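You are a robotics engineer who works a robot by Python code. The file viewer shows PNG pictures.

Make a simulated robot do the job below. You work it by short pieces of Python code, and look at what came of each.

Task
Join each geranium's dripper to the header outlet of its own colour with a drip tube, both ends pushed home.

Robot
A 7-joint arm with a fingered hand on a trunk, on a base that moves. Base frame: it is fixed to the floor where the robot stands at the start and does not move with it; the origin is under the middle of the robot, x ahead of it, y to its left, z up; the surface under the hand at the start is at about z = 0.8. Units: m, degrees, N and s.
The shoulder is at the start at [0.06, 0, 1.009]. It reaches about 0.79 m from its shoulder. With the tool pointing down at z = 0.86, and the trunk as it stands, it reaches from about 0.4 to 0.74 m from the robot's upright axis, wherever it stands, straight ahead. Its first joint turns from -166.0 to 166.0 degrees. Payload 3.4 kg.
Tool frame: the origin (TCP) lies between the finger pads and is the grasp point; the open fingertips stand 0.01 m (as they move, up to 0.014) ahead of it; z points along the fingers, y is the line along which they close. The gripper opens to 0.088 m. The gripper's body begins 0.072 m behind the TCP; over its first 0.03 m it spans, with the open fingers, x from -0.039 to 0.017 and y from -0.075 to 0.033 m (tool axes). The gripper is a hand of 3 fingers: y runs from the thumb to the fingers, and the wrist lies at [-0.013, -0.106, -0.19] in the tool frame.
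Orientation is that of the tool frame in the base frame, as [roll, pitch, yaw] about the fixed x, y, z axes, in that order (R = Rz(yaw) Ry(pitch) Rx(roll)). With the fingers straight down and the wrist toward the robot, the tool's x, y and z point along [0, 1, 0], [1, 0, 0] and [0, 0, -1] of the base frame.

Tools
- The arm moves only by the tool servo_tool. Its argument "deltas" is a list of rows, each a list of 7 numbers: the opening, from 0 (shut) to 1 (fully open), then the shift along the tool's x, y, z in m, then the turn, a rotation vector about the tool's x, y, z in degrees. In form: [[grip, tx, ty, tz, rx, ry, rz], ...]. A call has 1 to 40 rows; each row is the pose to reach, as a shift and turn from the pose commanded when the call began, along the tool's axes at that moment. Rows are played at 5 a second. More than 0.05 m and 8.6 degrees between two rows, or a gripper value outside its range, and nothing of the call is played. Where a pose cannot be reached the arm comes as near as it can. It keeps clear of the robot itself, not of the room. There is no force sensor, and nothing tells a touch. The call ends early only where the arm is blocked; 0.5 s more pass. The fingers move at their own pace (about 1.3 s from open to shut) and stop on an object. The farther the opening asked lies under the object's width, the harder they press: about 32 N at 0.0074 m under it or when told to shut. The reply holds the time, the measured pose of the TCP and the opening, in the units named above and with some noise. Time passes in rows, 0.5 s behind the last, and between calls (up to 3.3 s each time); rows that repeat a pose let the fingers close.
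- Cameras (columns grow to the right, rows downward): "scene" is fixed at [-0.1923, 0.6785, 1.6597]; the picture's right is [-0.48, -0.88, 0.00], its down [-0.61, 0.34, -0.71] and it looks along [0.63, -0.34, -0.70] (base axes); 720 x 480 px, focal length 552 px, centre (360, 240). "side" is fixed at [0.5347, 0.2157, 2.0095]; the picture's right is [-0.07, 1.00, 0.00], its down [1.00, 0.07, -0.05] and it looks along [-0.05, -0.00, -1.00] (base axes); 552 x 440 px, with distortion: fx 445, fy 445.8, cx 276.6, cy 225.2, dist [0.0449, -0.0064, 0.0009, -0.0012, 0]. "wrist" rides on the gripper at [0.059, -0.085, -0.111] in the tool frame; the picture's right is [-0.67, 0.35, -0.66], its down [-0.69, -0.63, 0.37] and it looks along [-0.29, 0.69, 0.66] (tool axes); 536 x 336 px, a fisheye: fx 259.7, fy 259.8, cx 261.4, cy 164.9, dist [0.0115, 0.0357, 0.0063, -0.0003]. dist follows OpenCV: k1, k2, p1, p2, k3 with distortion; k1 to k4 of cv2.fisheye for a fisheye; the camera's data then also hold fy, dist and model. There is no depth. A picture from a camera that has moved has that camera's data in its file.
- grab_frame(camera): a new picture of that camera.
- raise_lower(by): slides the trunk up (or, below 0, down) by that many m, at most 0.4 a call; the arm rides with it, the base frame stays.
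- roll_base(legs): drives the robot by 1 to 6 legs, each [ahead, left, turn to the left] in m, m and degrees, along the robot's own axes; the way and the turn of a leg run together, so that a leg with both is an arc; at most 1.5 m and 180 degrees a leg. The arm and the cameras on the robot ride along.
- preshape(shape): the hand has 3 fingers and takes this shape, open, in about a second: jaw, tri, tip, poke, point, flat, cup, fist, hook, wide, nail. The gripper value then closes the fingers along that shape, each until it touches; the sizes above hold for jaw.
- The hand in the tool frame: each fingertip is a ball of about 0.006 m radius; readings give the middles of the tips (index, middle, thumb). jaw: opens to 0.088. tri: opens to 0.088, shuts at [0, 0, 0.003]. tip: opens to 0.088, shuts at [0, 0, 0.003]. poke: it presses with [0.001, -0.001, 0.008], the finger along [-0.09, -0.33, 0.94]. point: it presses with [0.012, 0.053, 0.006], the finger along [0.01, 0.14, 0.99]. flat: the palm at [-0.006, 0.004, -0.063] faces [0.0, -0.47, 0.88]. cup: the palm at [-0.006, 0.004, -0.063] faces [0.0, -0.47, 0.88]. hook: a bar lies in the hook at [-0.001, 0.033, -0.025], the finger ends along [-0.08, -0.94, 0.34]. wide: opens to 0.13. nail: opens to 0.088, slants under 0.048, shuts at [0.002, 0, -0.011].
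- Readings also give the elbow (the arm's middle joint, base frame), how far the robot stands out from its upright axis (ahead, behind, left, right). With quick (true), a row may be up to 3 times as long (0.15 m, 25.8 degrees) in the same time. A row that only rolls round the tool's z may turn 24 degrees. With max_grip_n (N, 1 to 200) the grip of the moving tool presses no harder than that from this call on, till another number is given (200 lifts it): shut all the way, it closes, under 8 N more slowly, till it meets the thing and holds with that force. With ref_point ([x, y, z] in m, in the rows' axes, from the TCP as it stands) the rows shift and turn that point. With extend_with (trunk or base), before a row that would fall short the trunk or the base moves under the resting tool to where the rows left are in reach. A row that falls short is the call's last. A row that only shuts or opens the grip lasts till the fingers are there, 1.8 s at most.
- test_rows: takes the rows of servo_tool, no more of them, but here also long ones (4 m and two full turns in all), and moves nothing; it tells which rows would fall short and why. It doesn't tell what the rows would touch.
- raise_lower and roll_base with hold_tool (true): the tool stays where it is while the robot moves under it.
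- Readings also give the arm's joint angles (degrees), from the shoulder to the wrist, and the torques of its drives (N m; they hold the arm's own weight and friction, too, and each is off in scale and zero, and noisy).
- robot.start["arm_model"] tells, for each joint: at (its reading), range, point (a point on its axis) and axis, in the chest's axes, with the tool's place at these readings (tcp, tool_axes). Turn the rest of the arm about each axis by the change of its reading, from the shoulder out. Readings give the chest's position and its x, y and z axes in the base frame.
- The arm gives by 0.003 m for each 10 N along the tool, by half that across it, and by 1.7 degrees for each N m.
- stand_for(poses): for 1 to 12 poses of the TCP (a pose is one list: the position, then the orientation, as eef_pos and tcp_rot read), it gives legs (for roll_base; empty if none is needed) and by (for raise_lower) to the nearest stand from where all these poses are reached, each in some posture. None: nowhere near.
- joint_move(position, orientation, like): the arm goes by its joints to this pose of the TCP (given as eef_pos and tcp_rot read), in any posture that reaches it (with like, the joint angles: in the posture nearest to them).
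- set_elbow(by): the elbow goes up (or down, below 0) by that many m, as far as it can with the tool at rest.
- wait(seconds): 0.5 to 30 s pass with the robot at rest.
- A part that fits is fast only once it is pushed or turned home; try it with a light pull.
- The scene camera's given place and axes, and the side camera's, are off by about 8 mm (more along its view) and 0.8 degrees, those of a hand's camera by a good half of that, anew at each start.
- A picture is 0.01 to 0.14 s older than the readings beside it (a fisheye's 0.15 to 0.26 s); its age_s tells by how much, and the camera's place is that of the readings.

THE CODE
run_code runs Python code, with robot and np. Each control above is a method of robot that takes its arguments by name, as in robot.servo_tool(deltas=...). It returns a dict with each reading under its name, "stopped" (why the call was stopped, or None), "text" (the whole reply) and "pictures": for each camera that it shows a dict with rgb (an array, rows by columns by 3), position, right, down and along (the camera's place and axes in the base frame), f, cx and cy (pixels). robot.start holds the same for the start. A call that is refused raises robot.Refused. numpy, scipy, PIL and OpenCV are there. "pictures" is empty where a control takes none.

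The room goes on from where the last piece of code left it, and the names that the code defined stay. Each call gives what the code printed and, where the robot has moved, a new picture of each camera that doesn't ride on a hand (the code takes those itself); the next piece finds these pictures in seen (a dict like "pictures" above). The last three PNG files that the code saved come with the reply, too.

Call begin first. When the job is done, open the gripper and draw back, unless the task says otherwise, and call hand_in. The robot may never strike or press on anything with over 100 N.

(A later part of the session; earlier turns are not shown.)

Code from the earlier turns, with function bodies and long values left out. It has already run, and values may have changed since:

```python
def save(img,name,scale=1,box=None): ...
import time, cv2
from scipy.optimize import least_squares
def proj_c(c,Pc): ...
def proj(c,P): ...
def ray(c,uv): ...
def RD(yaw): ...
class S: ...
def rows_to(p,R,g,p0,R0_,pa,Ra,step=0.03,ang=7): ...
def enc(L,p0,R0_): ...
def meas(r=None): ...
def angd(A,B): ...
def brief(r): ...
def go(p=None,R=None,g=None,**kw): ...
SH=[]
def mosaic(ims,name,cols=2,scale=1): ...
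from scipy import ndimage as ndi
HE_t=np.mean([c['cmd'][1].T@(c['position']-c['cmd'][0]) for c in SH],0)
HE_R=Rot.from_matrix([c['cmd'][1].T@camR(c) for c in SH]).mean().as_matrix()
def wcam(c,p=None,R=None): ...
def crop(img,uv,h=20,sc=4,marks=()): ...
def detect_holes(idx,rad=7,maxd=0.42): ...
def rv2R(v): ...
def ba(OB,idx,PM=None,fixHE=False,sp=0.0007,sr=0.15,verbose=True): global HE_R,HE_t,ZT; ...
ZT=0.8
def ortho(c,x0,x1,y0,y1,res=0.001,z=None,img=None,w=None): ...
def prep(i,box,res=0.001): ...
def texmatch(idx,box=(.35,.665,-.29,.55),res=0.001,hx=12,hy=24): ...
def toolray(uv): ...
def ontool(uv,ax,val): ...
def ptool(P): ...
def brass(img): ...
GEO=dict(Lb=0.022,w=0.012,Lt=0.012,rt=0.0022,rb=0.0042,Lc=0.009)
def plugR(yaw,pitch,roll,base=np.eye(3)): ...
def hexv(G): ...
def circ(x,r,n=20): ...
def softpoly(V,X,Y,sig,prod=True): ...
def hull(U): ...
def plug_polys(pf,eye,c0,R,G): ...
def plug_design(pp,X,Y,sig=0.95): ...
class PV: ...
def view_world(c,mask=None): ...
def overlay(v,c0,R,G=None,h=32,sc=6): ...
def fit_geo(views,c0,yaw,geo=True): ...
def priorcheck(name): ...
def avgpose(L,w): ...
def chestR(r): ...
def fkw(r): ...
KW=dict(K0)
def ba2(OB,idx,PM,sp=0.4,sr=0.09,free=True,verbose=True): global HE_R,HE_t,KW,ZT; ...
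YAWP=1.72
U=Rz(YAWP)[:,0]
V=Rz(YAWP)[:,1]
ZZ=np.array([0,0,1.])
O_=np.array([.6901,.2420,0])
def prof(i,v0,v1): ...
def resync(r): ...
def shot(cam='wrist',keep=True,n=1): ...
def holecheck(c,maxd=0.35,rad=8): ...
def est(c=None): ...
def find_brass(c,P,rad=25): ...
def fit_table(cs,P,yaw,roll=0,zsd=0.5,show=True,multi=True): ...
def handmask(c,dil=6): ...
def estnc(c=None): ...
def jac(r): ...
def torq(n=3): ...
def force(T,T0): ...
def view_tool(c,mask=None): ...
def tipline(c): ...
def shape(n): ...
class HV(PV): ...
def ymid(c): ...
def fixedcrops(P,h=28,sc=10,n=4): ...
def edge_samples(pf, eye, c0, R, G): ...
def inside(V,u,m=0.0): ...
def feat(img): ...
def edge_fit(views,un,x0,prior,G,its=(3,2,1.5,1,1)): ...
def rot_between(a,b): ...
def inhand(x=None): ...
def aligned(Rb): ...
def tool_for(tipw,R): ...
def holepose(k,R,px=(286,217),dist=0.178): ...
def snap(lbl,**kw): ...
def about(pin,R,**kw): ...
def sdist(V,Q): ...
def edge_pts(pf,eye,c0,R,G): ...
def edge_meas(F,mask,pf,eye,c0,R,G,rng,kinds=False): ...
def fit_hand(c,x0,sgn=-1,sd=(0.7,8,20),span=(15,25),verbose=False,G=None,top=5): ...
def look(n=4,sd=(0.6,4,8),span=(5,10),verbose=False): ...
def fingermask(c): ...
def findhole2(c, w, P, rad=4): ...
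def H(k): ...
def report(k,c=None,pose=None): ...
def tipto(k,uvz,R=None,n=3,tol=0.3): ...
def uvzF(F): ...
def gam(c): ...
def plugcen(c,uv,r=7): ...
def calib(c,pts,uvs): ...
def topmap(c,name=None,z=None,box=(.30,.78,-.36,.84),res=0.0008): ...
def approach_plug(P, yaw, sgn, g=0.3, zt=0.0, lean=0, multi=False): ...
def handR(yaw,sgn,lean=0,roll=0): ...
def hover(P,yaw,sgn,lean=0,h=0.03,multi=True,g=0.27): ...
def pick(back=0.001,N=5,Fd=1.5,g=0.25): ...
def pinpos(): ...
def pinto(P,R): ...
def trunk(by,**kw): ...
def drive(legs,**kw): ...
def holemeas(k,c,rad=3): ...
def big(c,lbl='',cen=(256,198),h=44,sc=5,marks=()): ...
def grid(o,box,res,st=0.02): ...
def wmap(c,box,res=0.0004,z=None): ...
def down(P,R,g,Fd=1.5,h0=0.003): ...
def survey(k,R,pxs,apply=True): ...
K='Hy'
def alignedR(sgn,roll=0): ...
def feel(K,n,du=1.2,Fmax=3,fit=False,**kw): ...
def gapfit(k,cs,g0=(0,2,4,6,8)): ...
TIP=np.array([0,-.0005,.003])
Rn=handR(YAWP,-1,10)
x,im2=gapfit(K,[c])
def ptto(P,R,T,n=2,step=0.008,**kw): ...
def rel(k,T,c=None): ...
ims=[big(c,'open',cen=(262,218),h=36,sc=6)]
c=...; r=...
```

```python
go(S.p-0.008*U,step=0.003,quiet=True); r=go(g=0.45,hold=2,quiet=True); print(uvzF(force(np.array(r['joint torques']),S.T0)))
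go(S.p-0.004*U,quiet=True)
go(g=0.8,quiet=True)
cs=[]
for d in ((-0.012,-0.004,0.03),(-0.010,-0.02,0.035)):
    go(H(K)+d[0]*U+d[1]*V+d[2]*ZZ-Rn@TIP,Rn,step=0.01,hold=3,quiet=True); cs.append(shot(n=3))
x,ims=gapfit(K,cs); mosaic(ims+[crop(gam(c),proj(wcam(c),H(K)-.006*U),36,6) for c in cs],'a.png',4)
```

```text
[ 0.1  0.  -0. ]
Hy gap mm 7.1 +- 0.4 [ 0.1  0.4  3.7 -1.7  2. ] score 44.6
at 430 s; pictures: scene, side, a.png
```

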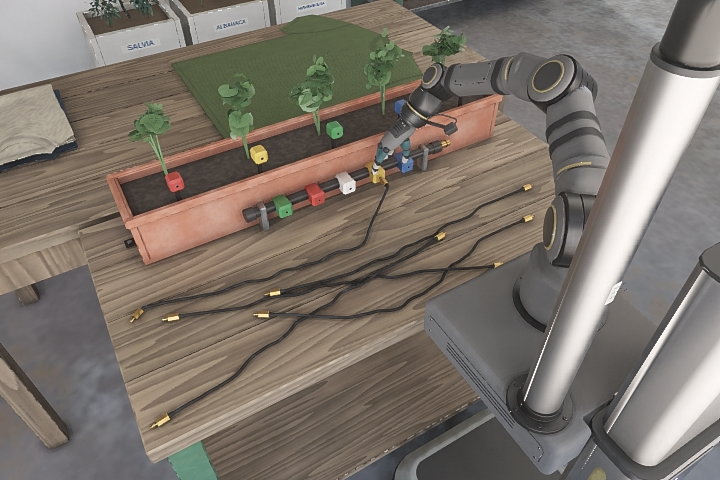

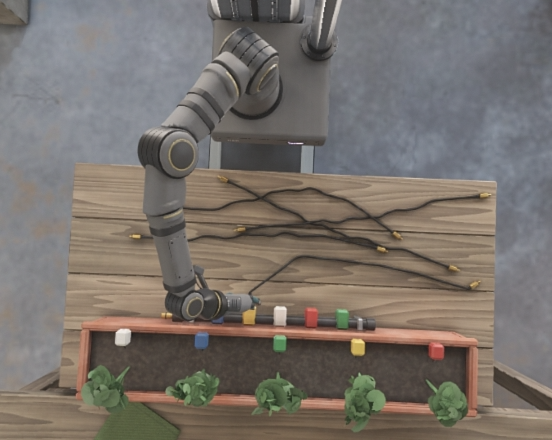

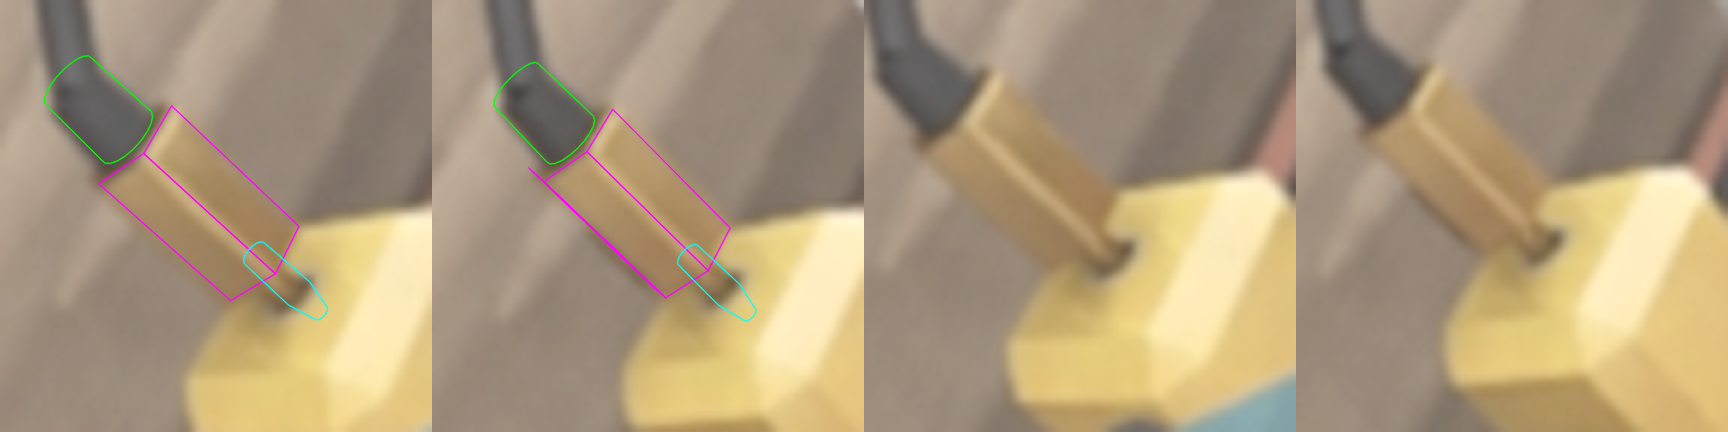

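```python
go(S.p+0.03*ZZ-0.01*U,quiet=True); shape('nail'); go(g=0.22,hold=2,quiet=True)
Rn=handR(YAWP,-1,8); PC=np.array([.0025,-.0015,-.011])
go(H(K)-0.0325*U+0.015*ZZ-Rn@PC,Rn,quiet=True)
ptto(H(K)-0.0325*U-0.0003*ZZ-0.0005*V,Rn,PC,step=0.005); S.T0=torq(3); c=shot(n=2); ims=[big(c,'open',cen=(274,222),h=36,sc=6)]; print(rel(K,PC,c))
r=go(g=0.0,max_grip_n=12,hold=3,quiet=True); c=shot(n=2); ims.append(big(c,'shut',cen=(274,222),h=36,sc=6)); F=force(torq(2),S.T0); print(rel(K,PC,c),uvzF(F),r['width'],r['fingertips'])
for i in range(10):
    d=np.clip(np.array([F@V,F[2]])*0.3,-.7,.7)*1e-3
    r=go(S.p+0.0015*U+d[0]*V+d[1]*ZZ,quiet=True); F=force((np.array(r['joint torques'])+torq(1))/2,S.T0); c=shot(n=2); o=rel(K,PC,c); print(uvzF(F),o,r['width']); ims.append(big(c,f'{o[0]} F{F@U:.1f}',cen=(274,222),h=36,sc=6,marks=[(proj(wcam(c),H(K)-0.027*U),(0,255,255))]))
    if F@U<-20: break
mosaic(ims,'a.png',4)
```

```text
[-32.1  -1.4  -0.3]
[-32.7  -1.1  -0.3] [-2.4  0.3 -0.6] 0.0004 [[0.0026, 0.0054, -0.0092], [-0.0072, -0.003, -0.0459], [0.0019, -0.0108, -0.0116]]
[-4.5 -0.2 -1.2] [-32.6  -1.2   0.2] 0.0004
[-6.2 -0.1 -0.5] [-32.2  -0.3  -0.1] 0.0004
[-8.8  0.3 -1.3] [-30.5  -0.9  -0. ] 0.0
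[-10.4   0.8  -0.6] [-29.8  -1.   -0.4] 0.0
[-12.3   0.2  -1.2] [-28.8  -1.6  -0.9] 0.0
[-14.2   0.9  -1.1] [-28.6  -0.9  -0.6] 0.0005
[-16.5   0.2  -0.3] [-27.7   1.4  -0.8] 0.0007
[-21.    0.8  -0.1] [-27.3   1.1  -1.6] 0.001
at 451 s; pictures: scene, side, a.png
```

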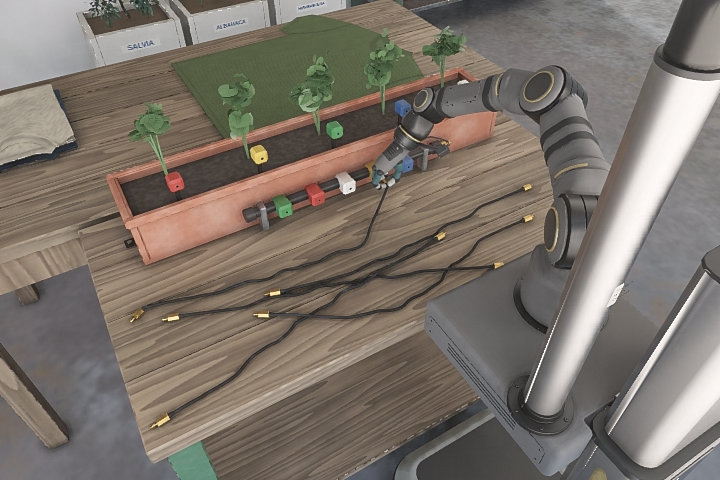

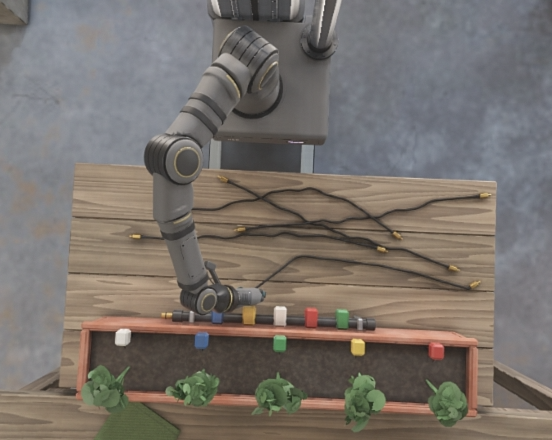

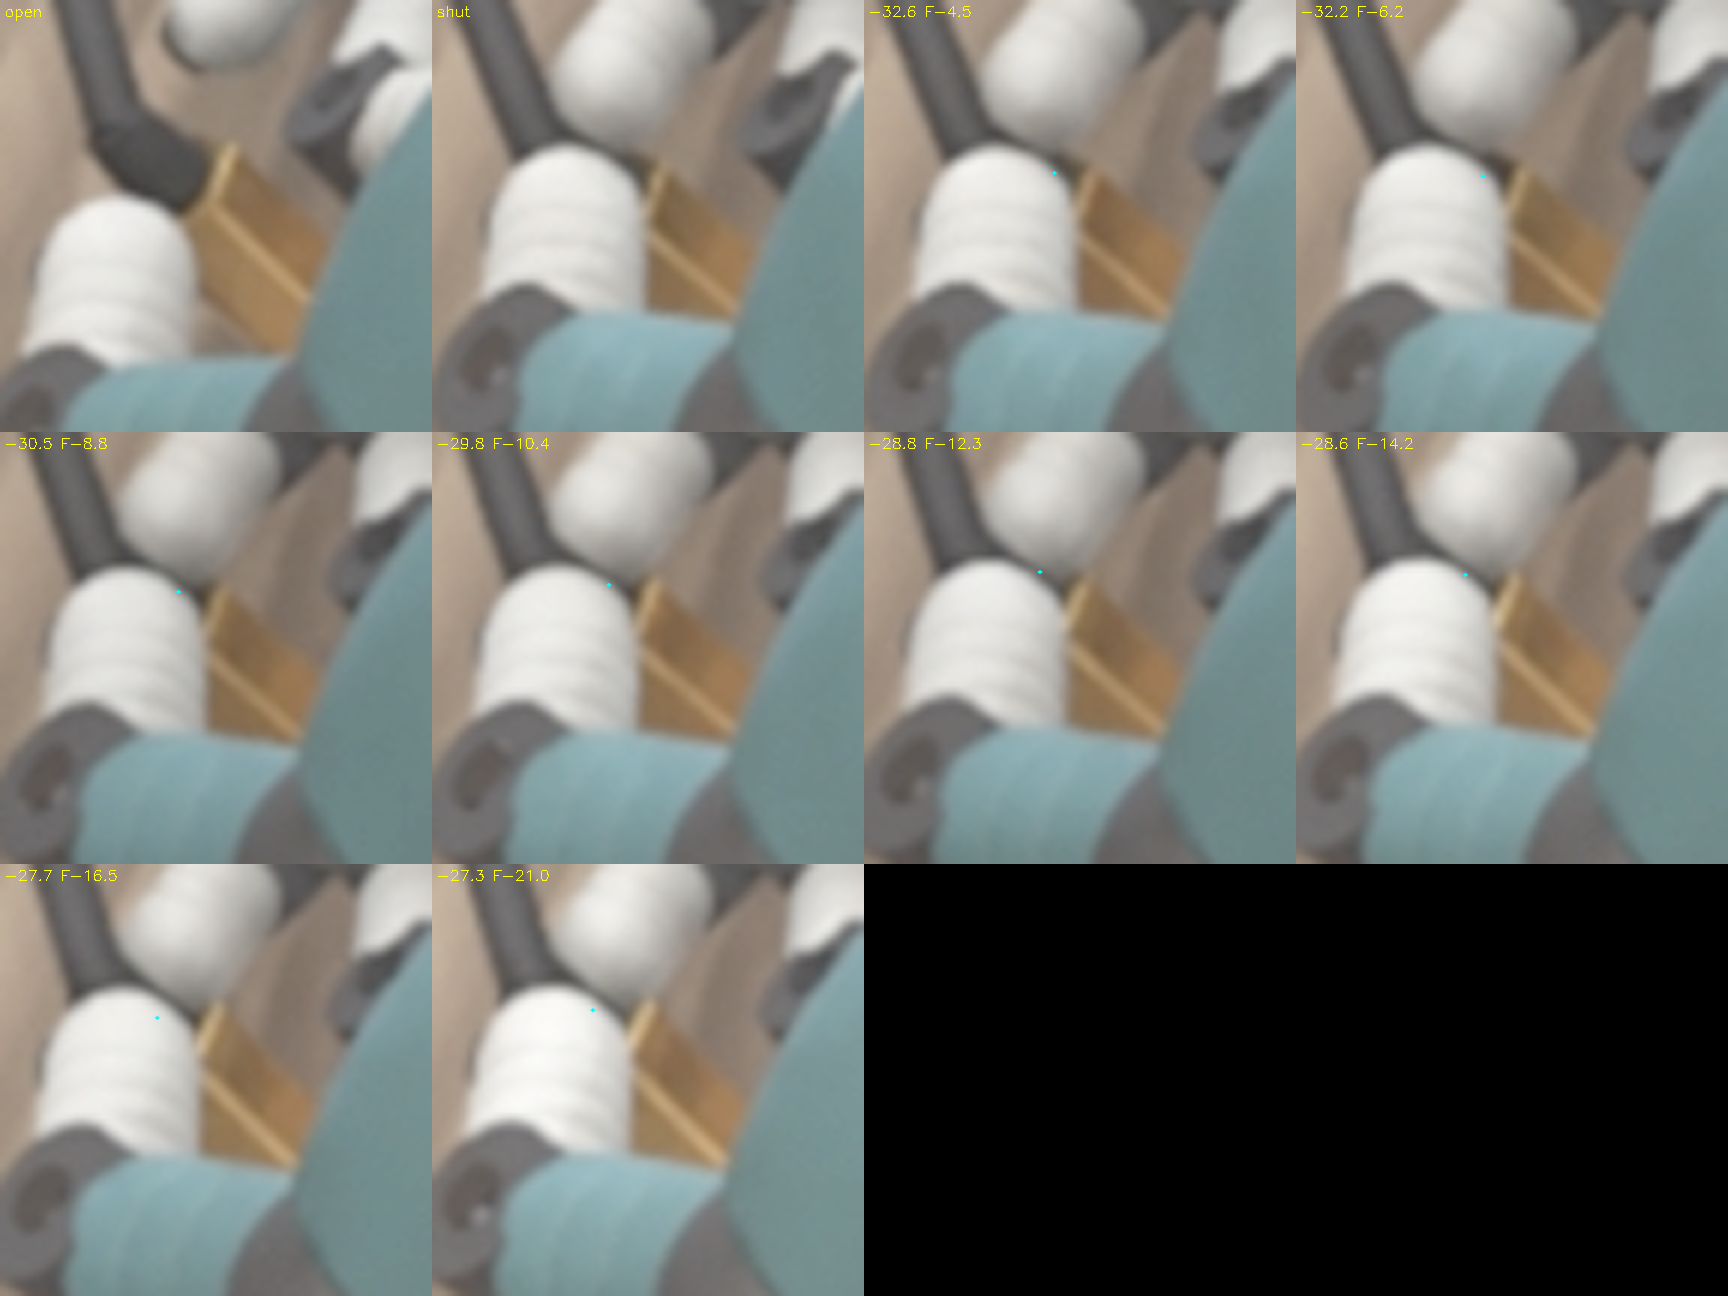

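```python
def rearfit(c,x0=None):
    x,cc,Rp,im=fit_hand(c,x0 if x0 is not None else [-11.5,-1.5,-9.5,0,-8,0],-1,sd=(.5,3,3),span=(0,0),top=3); S.x=x; o=report(K,c); return o[0]-GEO['Lt']*1e3,im
for c in (SH[-10],SH[-9],SH[-5],SH[-1]): print('  gap',-rearfit(c)[0])
ims=[]
for i in range(8):
    d=np.clip(np.array([F@V,F[2]])*0.2,-.5,.5)*1e-3
    r=go(S.p+0.0015*U+d[0]*V+d[1]*ZZ,quiet=True,max_grip_n=20); F=force((np.array(r['joint torques'])+torq(1))/2,S.T0); c=shot(n=2); o=rel(K,PC,c); print(uvzF(F),o,r['width'],r['chest position']); ims.append(big(c,f'{o[0]} F{F@U:.1f}',cen=(274,222),h=36,sc=6,marks=[(proj(wcam(c),H(K)-0.027*U),(0,255,255))]))
    if F@U<-34: break
print('  gap',-rearfit(c)[0])
mosaic(ims,'a.png',4)
```

```text
in hand [-12.4  -1.5  -8.6  -3.1  -5.    4.9] tip [-34.3  -0.3  -6.7] +- [0.5 0.2 0.3] px [299.7 246.8] score 14.3
tip-hole u,v,z mm [ 5.  -0.2  0.7] axis yaw 3.1 up 3.2
  gap 6.637274657838498
in hand [-11.6  -1.5  -7.8  -1.4  -6.7  21.8] tip [-33.4  -1.   -5.2] +- [0.4 0.2 0.2] px [296.6 247.4] score 5.7
tip-hole u,v,z mm [ 3.7 -0.5 -1. ] axis yaw 1.5 up 1.3
  gap 7.900395120758903
in hand [-11.6  -1.5  -8.   -3.6  -4.8  54.4] tip [-33.5  -0.1  -6.2] +- [0.5 0.1 0.3] px [298.3 246.1] score 5.0
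tip-hole u,v,z mm [ 6.5  0.5 -0.2] axis yaw 3.8 up 3.2
  gap 5.077902237744101
in hand [-12.1  -1.5  -8.   -1.5  -6.6   9. ] tip [-34.   -1.   -5.5] +- [1.8 0.  0.1] px [297.6 247.8] score 8.6
tip-hole u,v,z mm [ 9.6  1.9 -2. ] axis yaw 1.9 up 1.4
  gap 1.9706178032849841
!! t: 451.1
eef_pos: [0.6691, 0.1645, 0.8391]
tcp_rot: [179.8, 7.9, -177.8]
width: 0.0009
shape: nail
fingertips: [[0.004, 0.0049, -0.0098], [-0.007, -0.0022, -0.0494], [0.0042, -0.0099, -0.011]]
joint angles: [35.1, 71.3, 43.2, 67.8, -3.7, 52.4, -107.0]
joint torques: [1.22, -16.71, 5.94, -11.44, 0.52, -4.58, -0.63]
elbow: [0.3863, 0.0124, 1.1697]
joints allow a turn about the tool's z of: [230.0, -40.0]
trunk travel left (down, up): [-0.582, 0.008]
robot x, y, heading: [0.1018, 0.1321, 1.8]
stands out: [0.606, 0.254, 0.274, 0.266]
chest position: [0.0991, 0.1322, 1.1088]
chest axes: [[0.9996, 0.0295, 0.0024], [-0.0295, 0.9996, -0.0005], [-0.0024, 0.0004, 1.0]]
t 451.1 p [0.6691 0.1645 0.8391] rpy [179.8, 7.9, -177.8] err mm [-7.5  2.8 -1.9] ang 0.55 w 0.0009 q [35, 71, 43, 68, -4, 52, -107] ch [0.0991, 0.1322, 1.1088] stop None
Traceback (most recent call last):
  File "code72", line 8, in <module>
    r=go(S.p+0.0015*U+d[0]*V+d[1]*ZZ,quiet=True,max_grip_n=20); F=force((np.array(r['joint torques'])+torq(1))/2,S.T0); c=shot(n=2); o=rel(K,PC,c); print(uvzF(F),o,r['width'],r['chest position']); ims.append(big(c,f'{o[0]} F{F@U:.1f}',cen=(274,222),h=36,sc=6,marks=[(proj(wcam(c),H(K)-0.027*U),(0,255,255))]))
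  File "code4", line 24, in go
    def go(p=None,R=None,g=None,**kw): return path([(p,R,g)],**kw)
                                              ~~~~^^^^^^^^^^^^^^^^
  File "code4", line 21, in path
    print('!!',r['text']); brief(r); S.p,S.R=p,R; raise RuntimeError('move short')
                                                  ^^^^^^^^^^^^^^^^^^^^^^^^^^^^^^^^
RuntimeError: move short
at 451 s; pictures: scene, side
```

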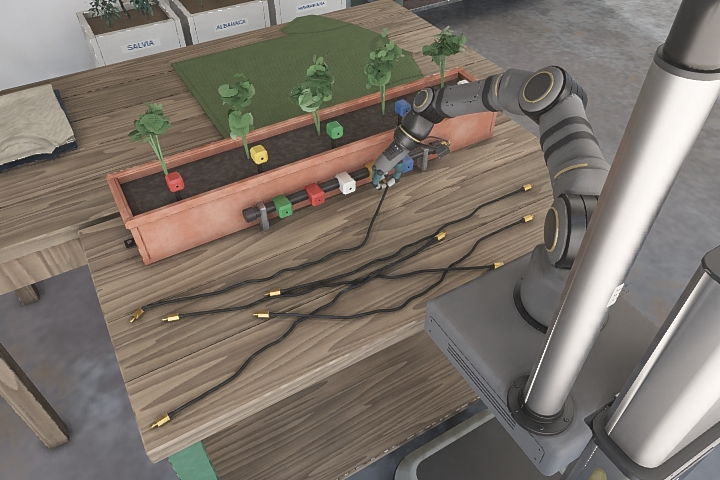

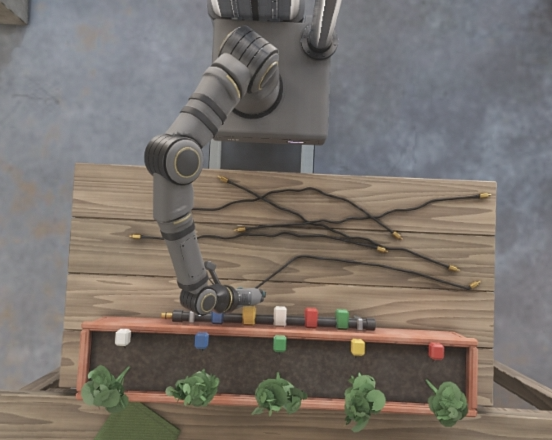

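```python
S.p=meas()[0]-np.array([-7.5,2.8,-1.9])*1e-3; S.R=Rn.copy(); S.tol=0.008
def path(way,step=0.03,ang=7,quiet=False,hold=0,tol=0.008,**kw):
    L=[]; pa,Ra=S.p,S.R
    for w in way:
        p=np.array(w[0],float) if w[0] is not None else pa; R=w[1] if w[1] is not None else Ra
        g=w[2] if len(w)>2 and w[2] is not None else (L[-1][2] if L else S.g)
        L+=rows_to(p,R,g,None,None,pa,Ra,w[3] if len(w)>3 else step,ang); pa,Ra=p,R
    L+= [L[-1]]*hold
    while L:
        ch,L=L[:40],L[40:]
        r=robot.servo_tool(deltas=enc(ch,S.p,S.R),**kw); S.last=r
        S.p,S.R,S.g=ch[-1]; p,R=meas(r)
        if r['stopped'] or np.linalg.norm(p-S.p)>tol+(0.01 if L else 0) or angd(R,S.R)>3:
            print('!!',r['text'][:600]); brief(r)
            if r['stopped']: resync(r)
            raise RuntimeError('move short')
    if not quiet: brief(r)
    return r
def vo(c0,c,pose0=None,show=False):
    p0,R0_=pose0 or c0['cmd']; w0=wcam(c0,p0,R0_); g0=cv2.cvtColor(c0['rgb'],cv2.COLOR_RGB2GRAY); g1=cv2.cvtColor(c['rgb'],cv2.COLOR_RGB2GRAY)
    bp=lambda g:(ndi.gaussian_filter(np.log(g+8.),1.0)-ndi.gaussian_filter(np.log(g+8.),4)).astype(np.float32); A,B=bp(g0),bp(g1)
    dark=ndi.binary_dilation(((brass(c0['rgb'])<0.03)&(g0<70))|((brass(c['rgb'])<0.03)&(g1<70))|(brass(c0['rgb'])>0.2)&(c0['rgb'][...,1]>0.75*c0['rgb'][...,0]),iterations=7)
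    m=~handmask(c0,12); m[:8]=m[-8:]=False; m[:,:8]=m[:,-8:]=False; m[::2]=False; m[:,::2]=False; m[170:270,205:320]=False
    vv,uu=np.nonzero(m); d=ray(w0,np.c_[uu,vv]); o=w0['position']; tt=(ZT-o[2])/np.minimum(d[:,2],-1e-6); X=o+d*tt[:,None]; ux=(X-O_)@U; vx=(X-O_)@V
    table=(ux<-0.005)&(ux>-0.35)&(np.abs(vx)<0.55)&~dark[vv,uu]&(tt<0.45)
    tw=((O_+0.05*U-o)@U)/np.maximum(d@U,1e-6); W=o+d*tw[:,None]; wall=(W[:,2]>0.89)&(W[:,2]<0.92)&(np.abs((W-O_)@V)<0.44)
    f=c0['rgb'][vv,uu].astype(int); far=(d[:,2]>-0.15)&~wall&(f[:,1]<f[:,0]+6)&(np.abs(f[:,0]-f[:,2])<40)
    X[wall]=W[wall]; X[far]=o+d[far]*4; k=table|wall|far; X=X[k]; a=A[vv[k],uu[k]]; p1,R1=c['cmd']; p1=p1+p0-c0['cmd'][0]
    def f(x):
        R=rv2R(x[3:]*1e-3)@R1; q=proj_c(KW,(X-(p1+x[:3]*1e-3+R@HE_t))@(R@HE_R)); r=(ndi.map_coordinates(B,[q[:,1],q[:,0]],order=1)-a)/0.02
        return np.r_[np.sign(r)*np.sqrt(np.log1p(r*r))*0.3,x[:3]/3,x[3:]/6]
    r=least_squares(f,np.zeros(6),diff_step=None,max_nfev=20); x=r.x
    if show: print('vo',np.round(x,2),np.round(np.sqrt(np.diag(np.linalg.inv(r.jac.T@r.jac))),2),table.sum(),wall.sum(),far.sum())
    return p1+x[:3]*1e-3,rv2R(x[3:]*1e-3)@R1
c=shot(n=3); F=force(torq(2),S.T0); print(uvzF(F)); cref=SH[-11]; S.x=np.array([-12,-1.5,-8.3,-2,-6,5.])
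for k in SH[-11:]:
    p,R=vo(cref,k,show=False); d=p+R@PC-H(K); print(rel(K,PC,k),np.round(np.array([d@U,d@V,d[2]])*1e3,1))
vo(cref,c,show=True); save(big(c,cen=(274,222),h=36,sc=8),'a.png')
```

```text
[-21.9   1.9   0.2]
[-32.1  -1.4  -0.3] [-32.2  -1.5   0. ]
[-32.7  -1.1  -0.3] [-32.7  -1.2  -0. ]
[-32.6  -1.2   0.2] [-32.7  -1.2   0.4]
[-32.2  -0.3  -0.1] [-32.5  -0.5  -0. ]
[-30.5  -0.9  -0. ] [-30.8  -1.    0.1]
[-29.8  -1.   -0.4] [-30.2  -1.1  -0.4]
[-28.8  -1.6  -0.9] [-29.3  -1.5  -0.7]
[-28.6  -0.9  -0.6] [-28.7  -0.9  -0.4]
[-27.7   1.4  -0.8] [-28.    1.2  -0.8]
[-27.3   1.1  -1.6] [-27.5   0.9  -1.4]
[-26.5   0.8  -1.7] [-27.1   0.7  -1.5]
vo [-1.25  0.   -0.01 -0.19  0.23  0.01] [0.01 0.03 0.02 0.03 0.06 0.04] 17323 532 2768
at 452 s; pictures: scene, side, a.png
```

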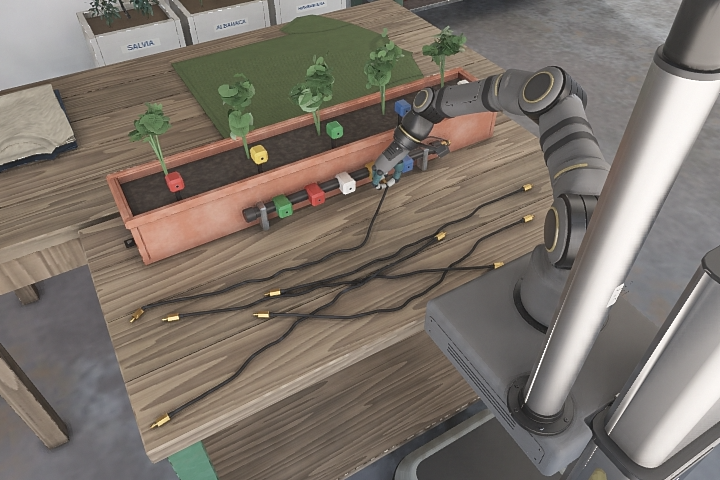

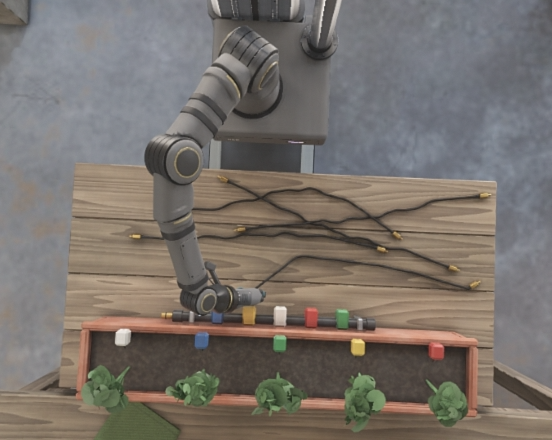

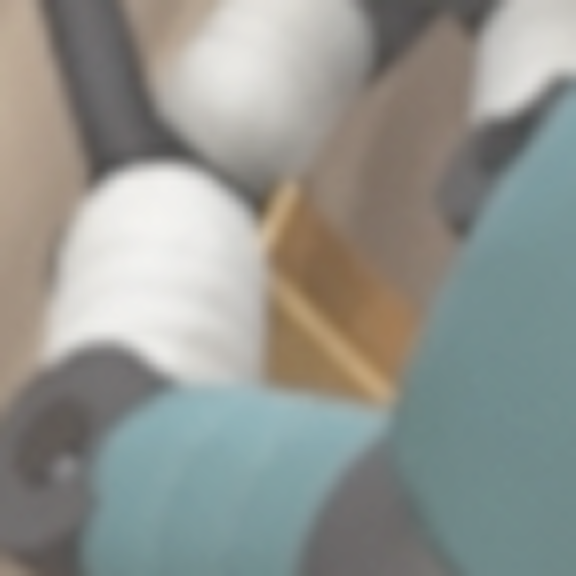

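```python
ims=[]
for i in range(8):
    d=np.clip(np.array([F@V,F[2]])*0.1,-.3,.3)*1e-3
    r=go(S.p+0.0015*U+d[0]*V+d[1]*ZZ,quiet=True,tol=0.025); F=force((np.array(r['joint torques'])+torq(1))/2,S.T0); c=shot(n=2); p,R=vo(cref,c); e=p+R@PC-H(K); o=np.round(np.array([e@U,e@V,e[2]])*1e3,1)
    print(uvzF(F),o,r['width'],r['chest position']); ims.append(big(c,f'{o[0]} F{F@U:.1f}',cen=(274,222),h=36,sc=6))
    if F@U<-36: break
mosaic(ims,'a.png',4)
```

```text
[-24.1   1.7  -1.1] [-26.6   0.9  -1.7] 0.0007 [0.099, 0.1322, 1.1087]
[-30.9   1.3  -2.4] [-26.1   2.1  -1.6] 0.0007 [0.098, 0.1319, 1.109]
[-32.    1.2  -0.6] [-26.    1.8  -2. ] 0.0007 [0.098, 0.1319, 1.1091]
[-34.1   1.5  -0.2] [-25.6   2.1  -2.3] 0.0009 [0.0975, 0.1319, 1.1091]
[-41.    1.4  -1.8] [-25.3   2.5  -3.1] 0.0012 [0.0967, 0.1319, 1.1087]
at 457 s; pictures: scene, side, a.png
```

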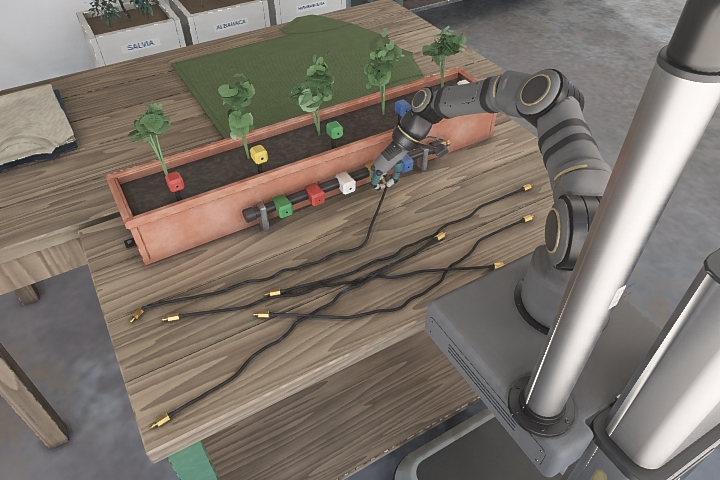

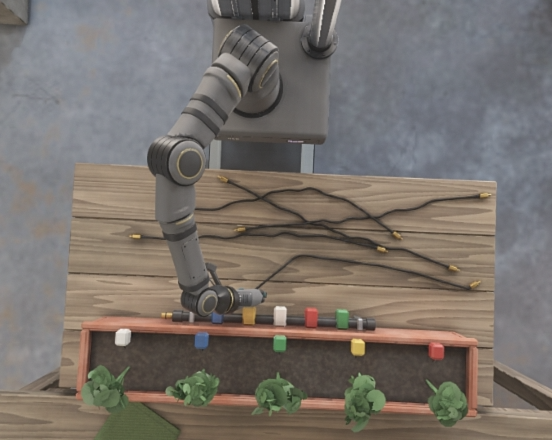

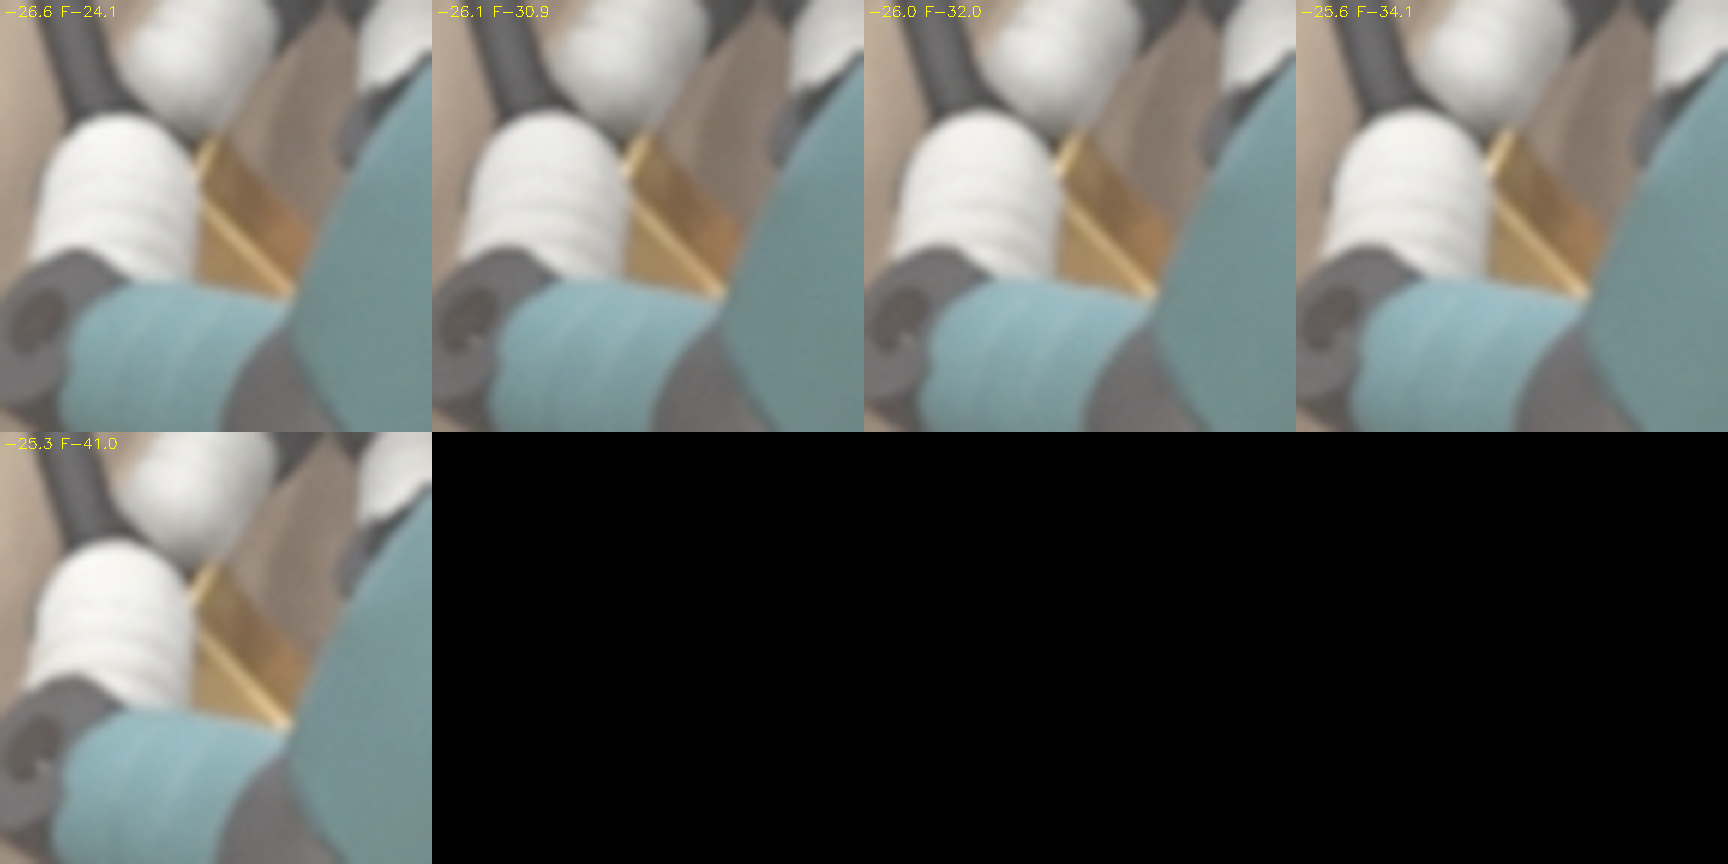

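```python
def relieve(Fend=2.0,N=None):
    F=force(np.array(S.last['joint torques']),S.T0)
    for i in range(12):
        if F@U>-Fend: break
        r=go(S.p-U*np.clip(-(F@U)*0.25,1,6)*1e-3+(F@V*V+F[2]*ZZ)*0.15e-3,step=0.003,quiet=True,tol=0.025); F=force(np.array(r['joint torques']),S.T0); print('  relieve',uvzF(F),rel(K,PC))
relieve(); go(g=0.45,hold=3,quiet=True); cs=[]
for d in ((-0.014,-0.002,0.012),(-0.012,-0.012,0.02)):
    go(H(K)+d[0]*U+d[1]*V+d[2]*ZZ-0.008*U-Rn@PC,Rn,step=0.005,hold=3,quiet=True); cs.append(shot(n=3))
x,ims=gapfit(K,cs); mosaic(ims+[crop(gam(c),proj(wcam(c),H(K)-.006*U),36,6) for c in cs],'a.png',4)
```

```text
relieve [-24.    3.5  -2.1] [-25.8   2.6  -2.5]
  relieve [-9.4  2.1 -1.3] [-25.6   2.6  -0.8]
  relieve [-2.6  1.8 -0.1] [-26.7   2.1  -1.6]
  relieve [-1.2 -0.7  3.1] [-26.7   2.2  -1.4]
Hy gap mm 4.3 +- 0.4 [ 0.6  0.4  0.5 -2.4 -2. ] score 48.3
at 464 s; pictures: scene, side, a.png
```

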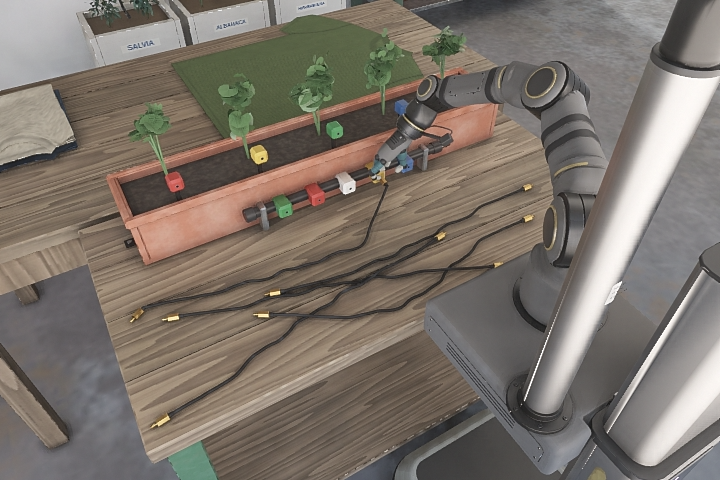

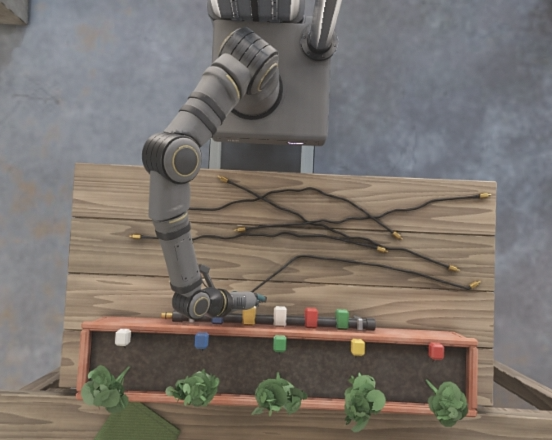

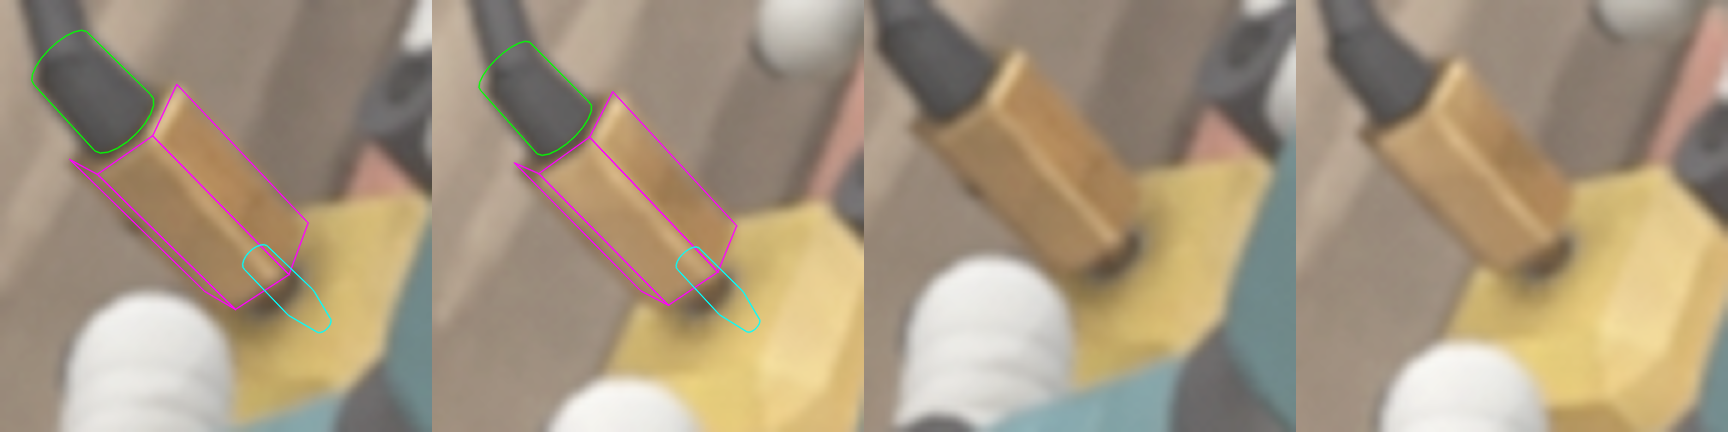

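```python
go(g=0.22,quiet=True)
ptto(H(K)-0.0300*U-0.0005*ZZ+0.0003*V,Rn,PC,step=0.005); S.T0=torq(3); cref=shot(n=2); ims=[big(cref,'open',cen=(274,222),h=36,sc=6)]
def st(lbl=''):
    F=force(np.array(S.last['joint torques']),S.T0); c=shot(n=2); p,R=vo(cref,c); e=p+R@PC-H(K); o=np.round(np.array([e@U,e@V,e[2]])*1e3,1); print(lbl,uvzF(F),o); ims.append(big(c,f'{o[0]} F{F@U:.1f}',cen=(274,222),h=36,sc=6)); return F
go(g=0.0,max_grip_n=16,hold=3,quiet=True); F=st('shut')
for i in range(8):
    d=np.clip(np.array([F@V,F[2]])*0.3,-.7,.7)*1e-3; go(S.p+0.0022*U+d[0]*V+d[1]*ZZ,quiet=True,tol=.025); F=st()
    if F@U<-17: break
p0=S.p.copy()
for a in (0,90,180,270):
    go(p0+0.003*(np.cos(np.radians(a))*V+np.sin(np.radians(a))*ZZ),step=0.0015,quiet=True,tol=.025); st(a)
go(p0,step=0.0015,quiet=True,tol=.025); st('mid'); mosaic(ims[:2]+ims[-6:],'a.png',4)
```

```text
shut [-2.  -0.2 -0.4] [-30.9   0.4  -0.3]
 [-6.3 -0.2  0.4] [-30.6   1.    0.2]
 [-9.2  0.1 -0.4] [-29.9   1.1   0.2]
 [-11.7   0.9  -0.4] [-28.9   0.5   0.2]
 [-14.7   1.5  -0.7] [-27.8   0.8   0.5]
 [-13.2   1.4  -0.5] [-23.9   1.1   0.2]
 [-17.2   0.6   2.2] [-22.8   1.6  -0.4]
0 [-16.8  -3.3   2.7] [-22.8   2.4  -0.7]
90 [-18.3   0.4  -2.3] [-22.7   2.5   0.7]
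180 [-17.4   3.5   1.4] [-22.8   0.9  -0. ]
270 [-16.8  -0.9   6.2] [-22.7   1.8  -1.2]
mid [-15.9  -0.2   0.5] [-22.7   2.3  -0.7]
at 479 s; pictures: scene, side, a.png
```

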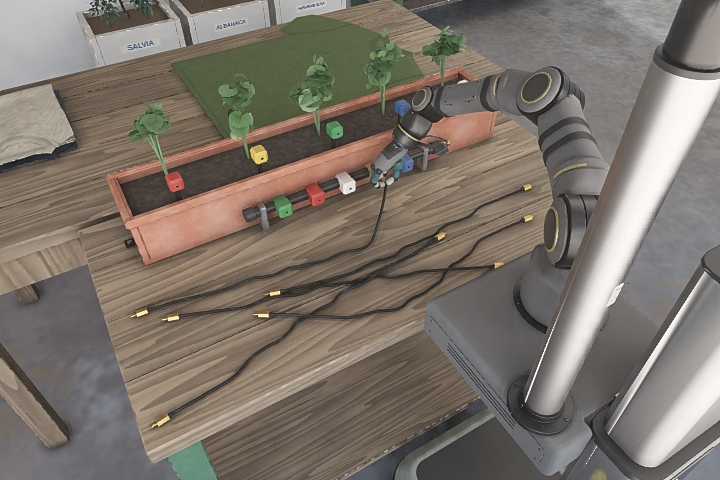

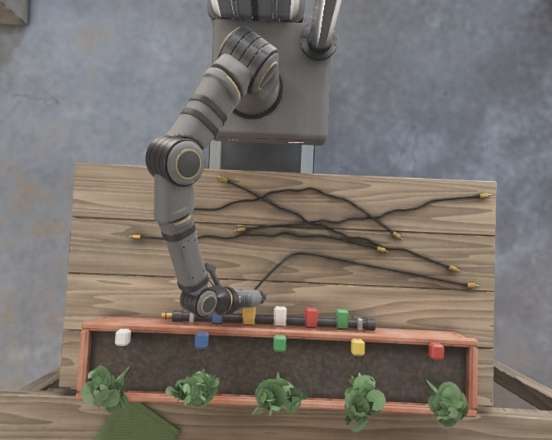

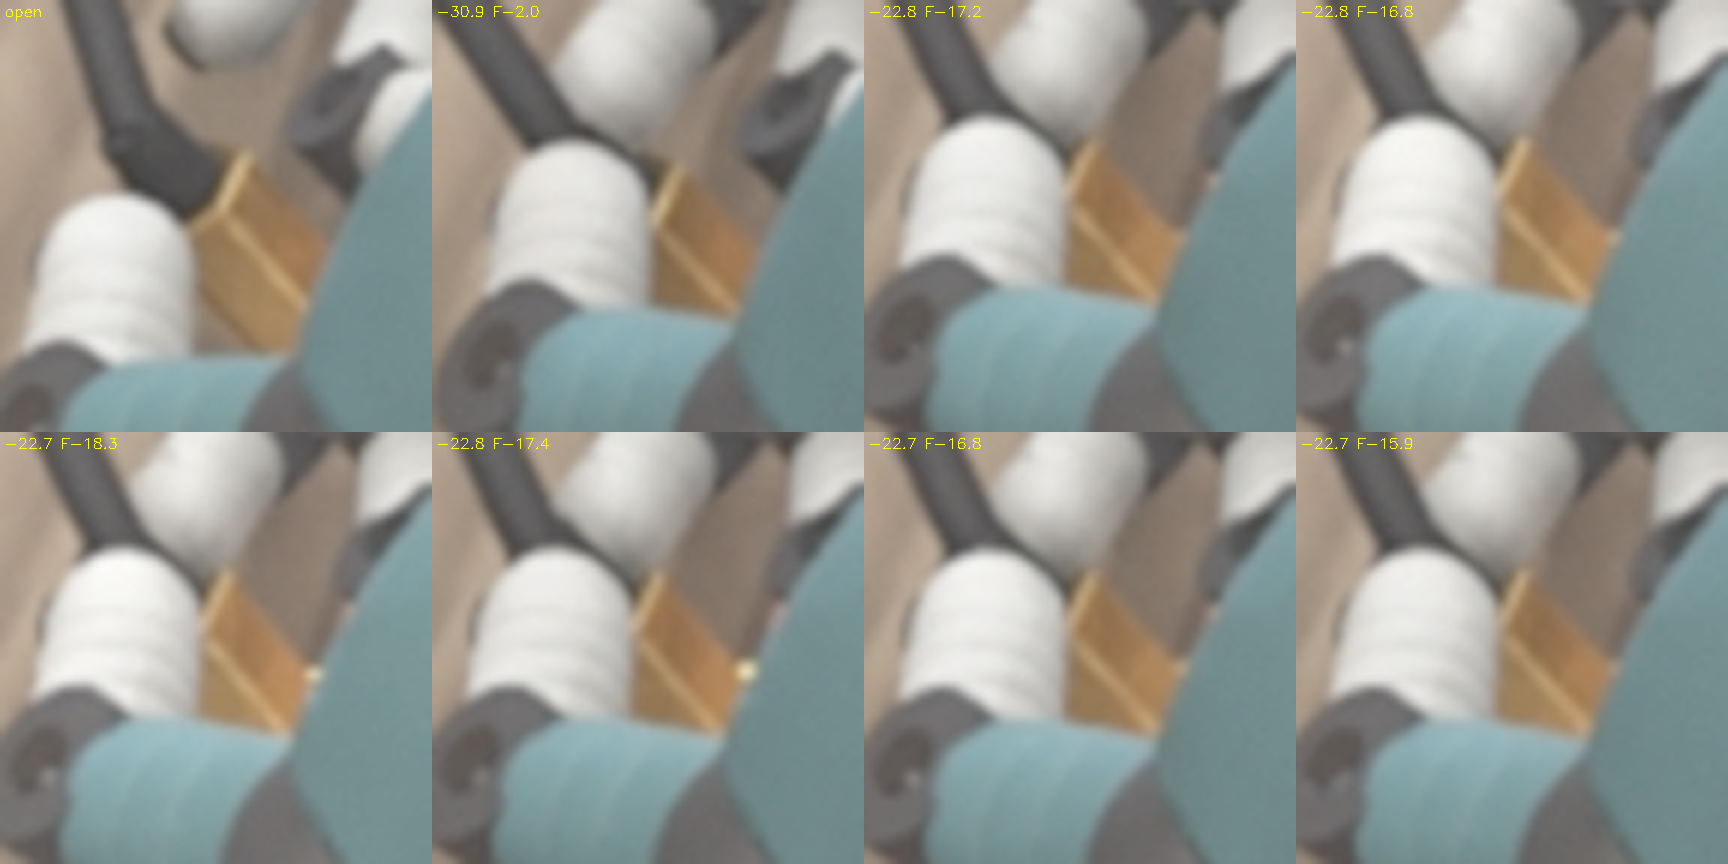

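```python
import inspect
relieve()
go(g=0.45,hold=3)
cs=[]
for d in [(-0.022,-0.002,0.012),(-0.02,-0.012,0.02)]:
    go(H(K)+d[0]*U+d[1]*V+d[2]*ZZ-Rn@PC,Rn,step=0.008,hold=4,quiet=True); cs.append(shot(n=3))
x,ov=gapfit(K,cs)
mosaic(ov,'a.png',2); save(gam(cs[-1]),'b.png')
```

```text
relieve [-7.   0.3  0.6] [-23.2   1.6  -0.8]
  relieve [-2.1  0.6  0.1] [-23.9   1.7  -0.2]
  relieve [-0.6  1.1  0.1] [-24.1   1.9   0. ]
t 482.5 p [0.671  0.1638 0.8404] rpy [-179.8, 8.0, -178.1] err mm [-0.6  1.1 -1.3] ang 0.25 w 0.0416 q [35, 71, 43, 69, -3, 52, -107] ch [0.1012, 0.1326, 1.1096] stop None
Hy gap mm -0.5 +- 0.3 [ 0.5  0.5 -0.3 -2.9 54.7] score 41.3
at 485 s; pictures: scene, side, a.png, b.png
```

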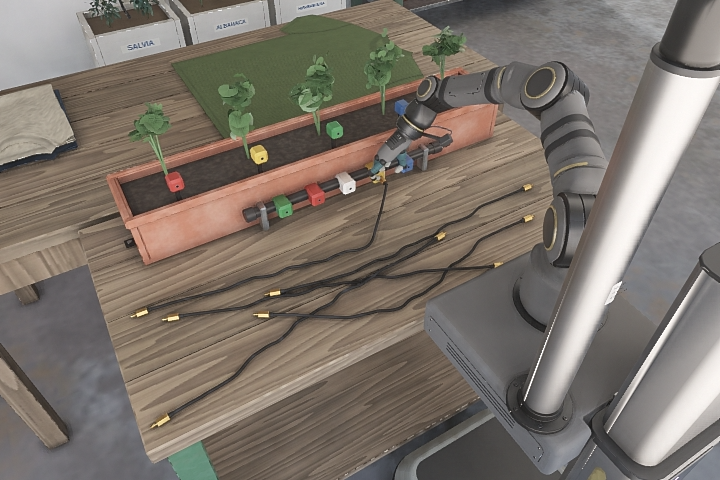

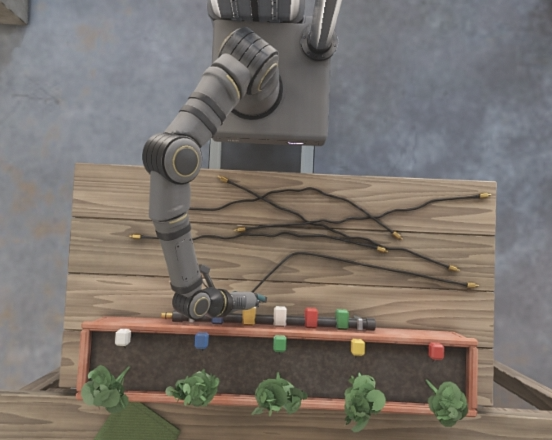

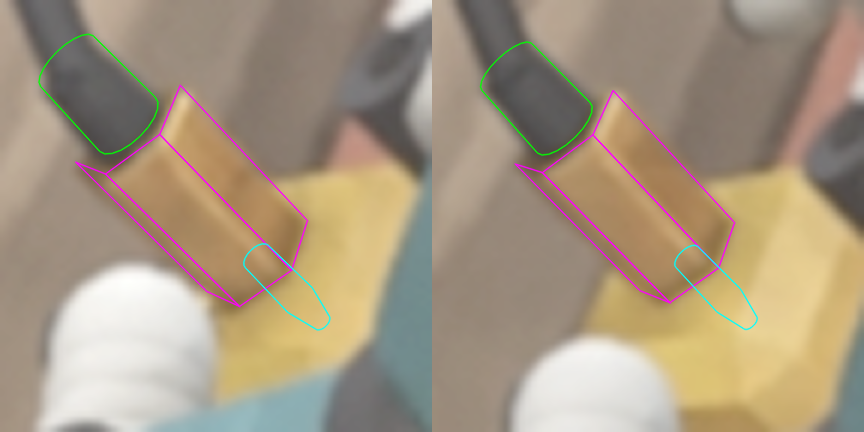

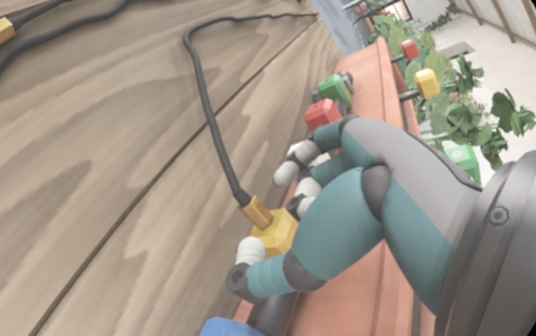

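```python
go(S.p-0.03*U+0.04*ZZ,quiet=True)
go([0.52,-0.02,0.96],RD(20),quiet=False)
o=topmap(shot('side',n=4),'b.png')
c=shot('scene',n=4); o2=topmap(c,'a.png')
```

```text
t 489.1 p [ 0.5197 -0.0185  0.9592] rpy [-179.9, -0.2, 110.1] err mm [-0.3  1.5 -0.8] ang 0.25 w 0.0416 q [89, 23, 54, 123, 30, 26, -84] ch [0.1006, 0.1324, 1.1096] stop None
at 489 s; pictures: scene, side, b.png, a.png
```

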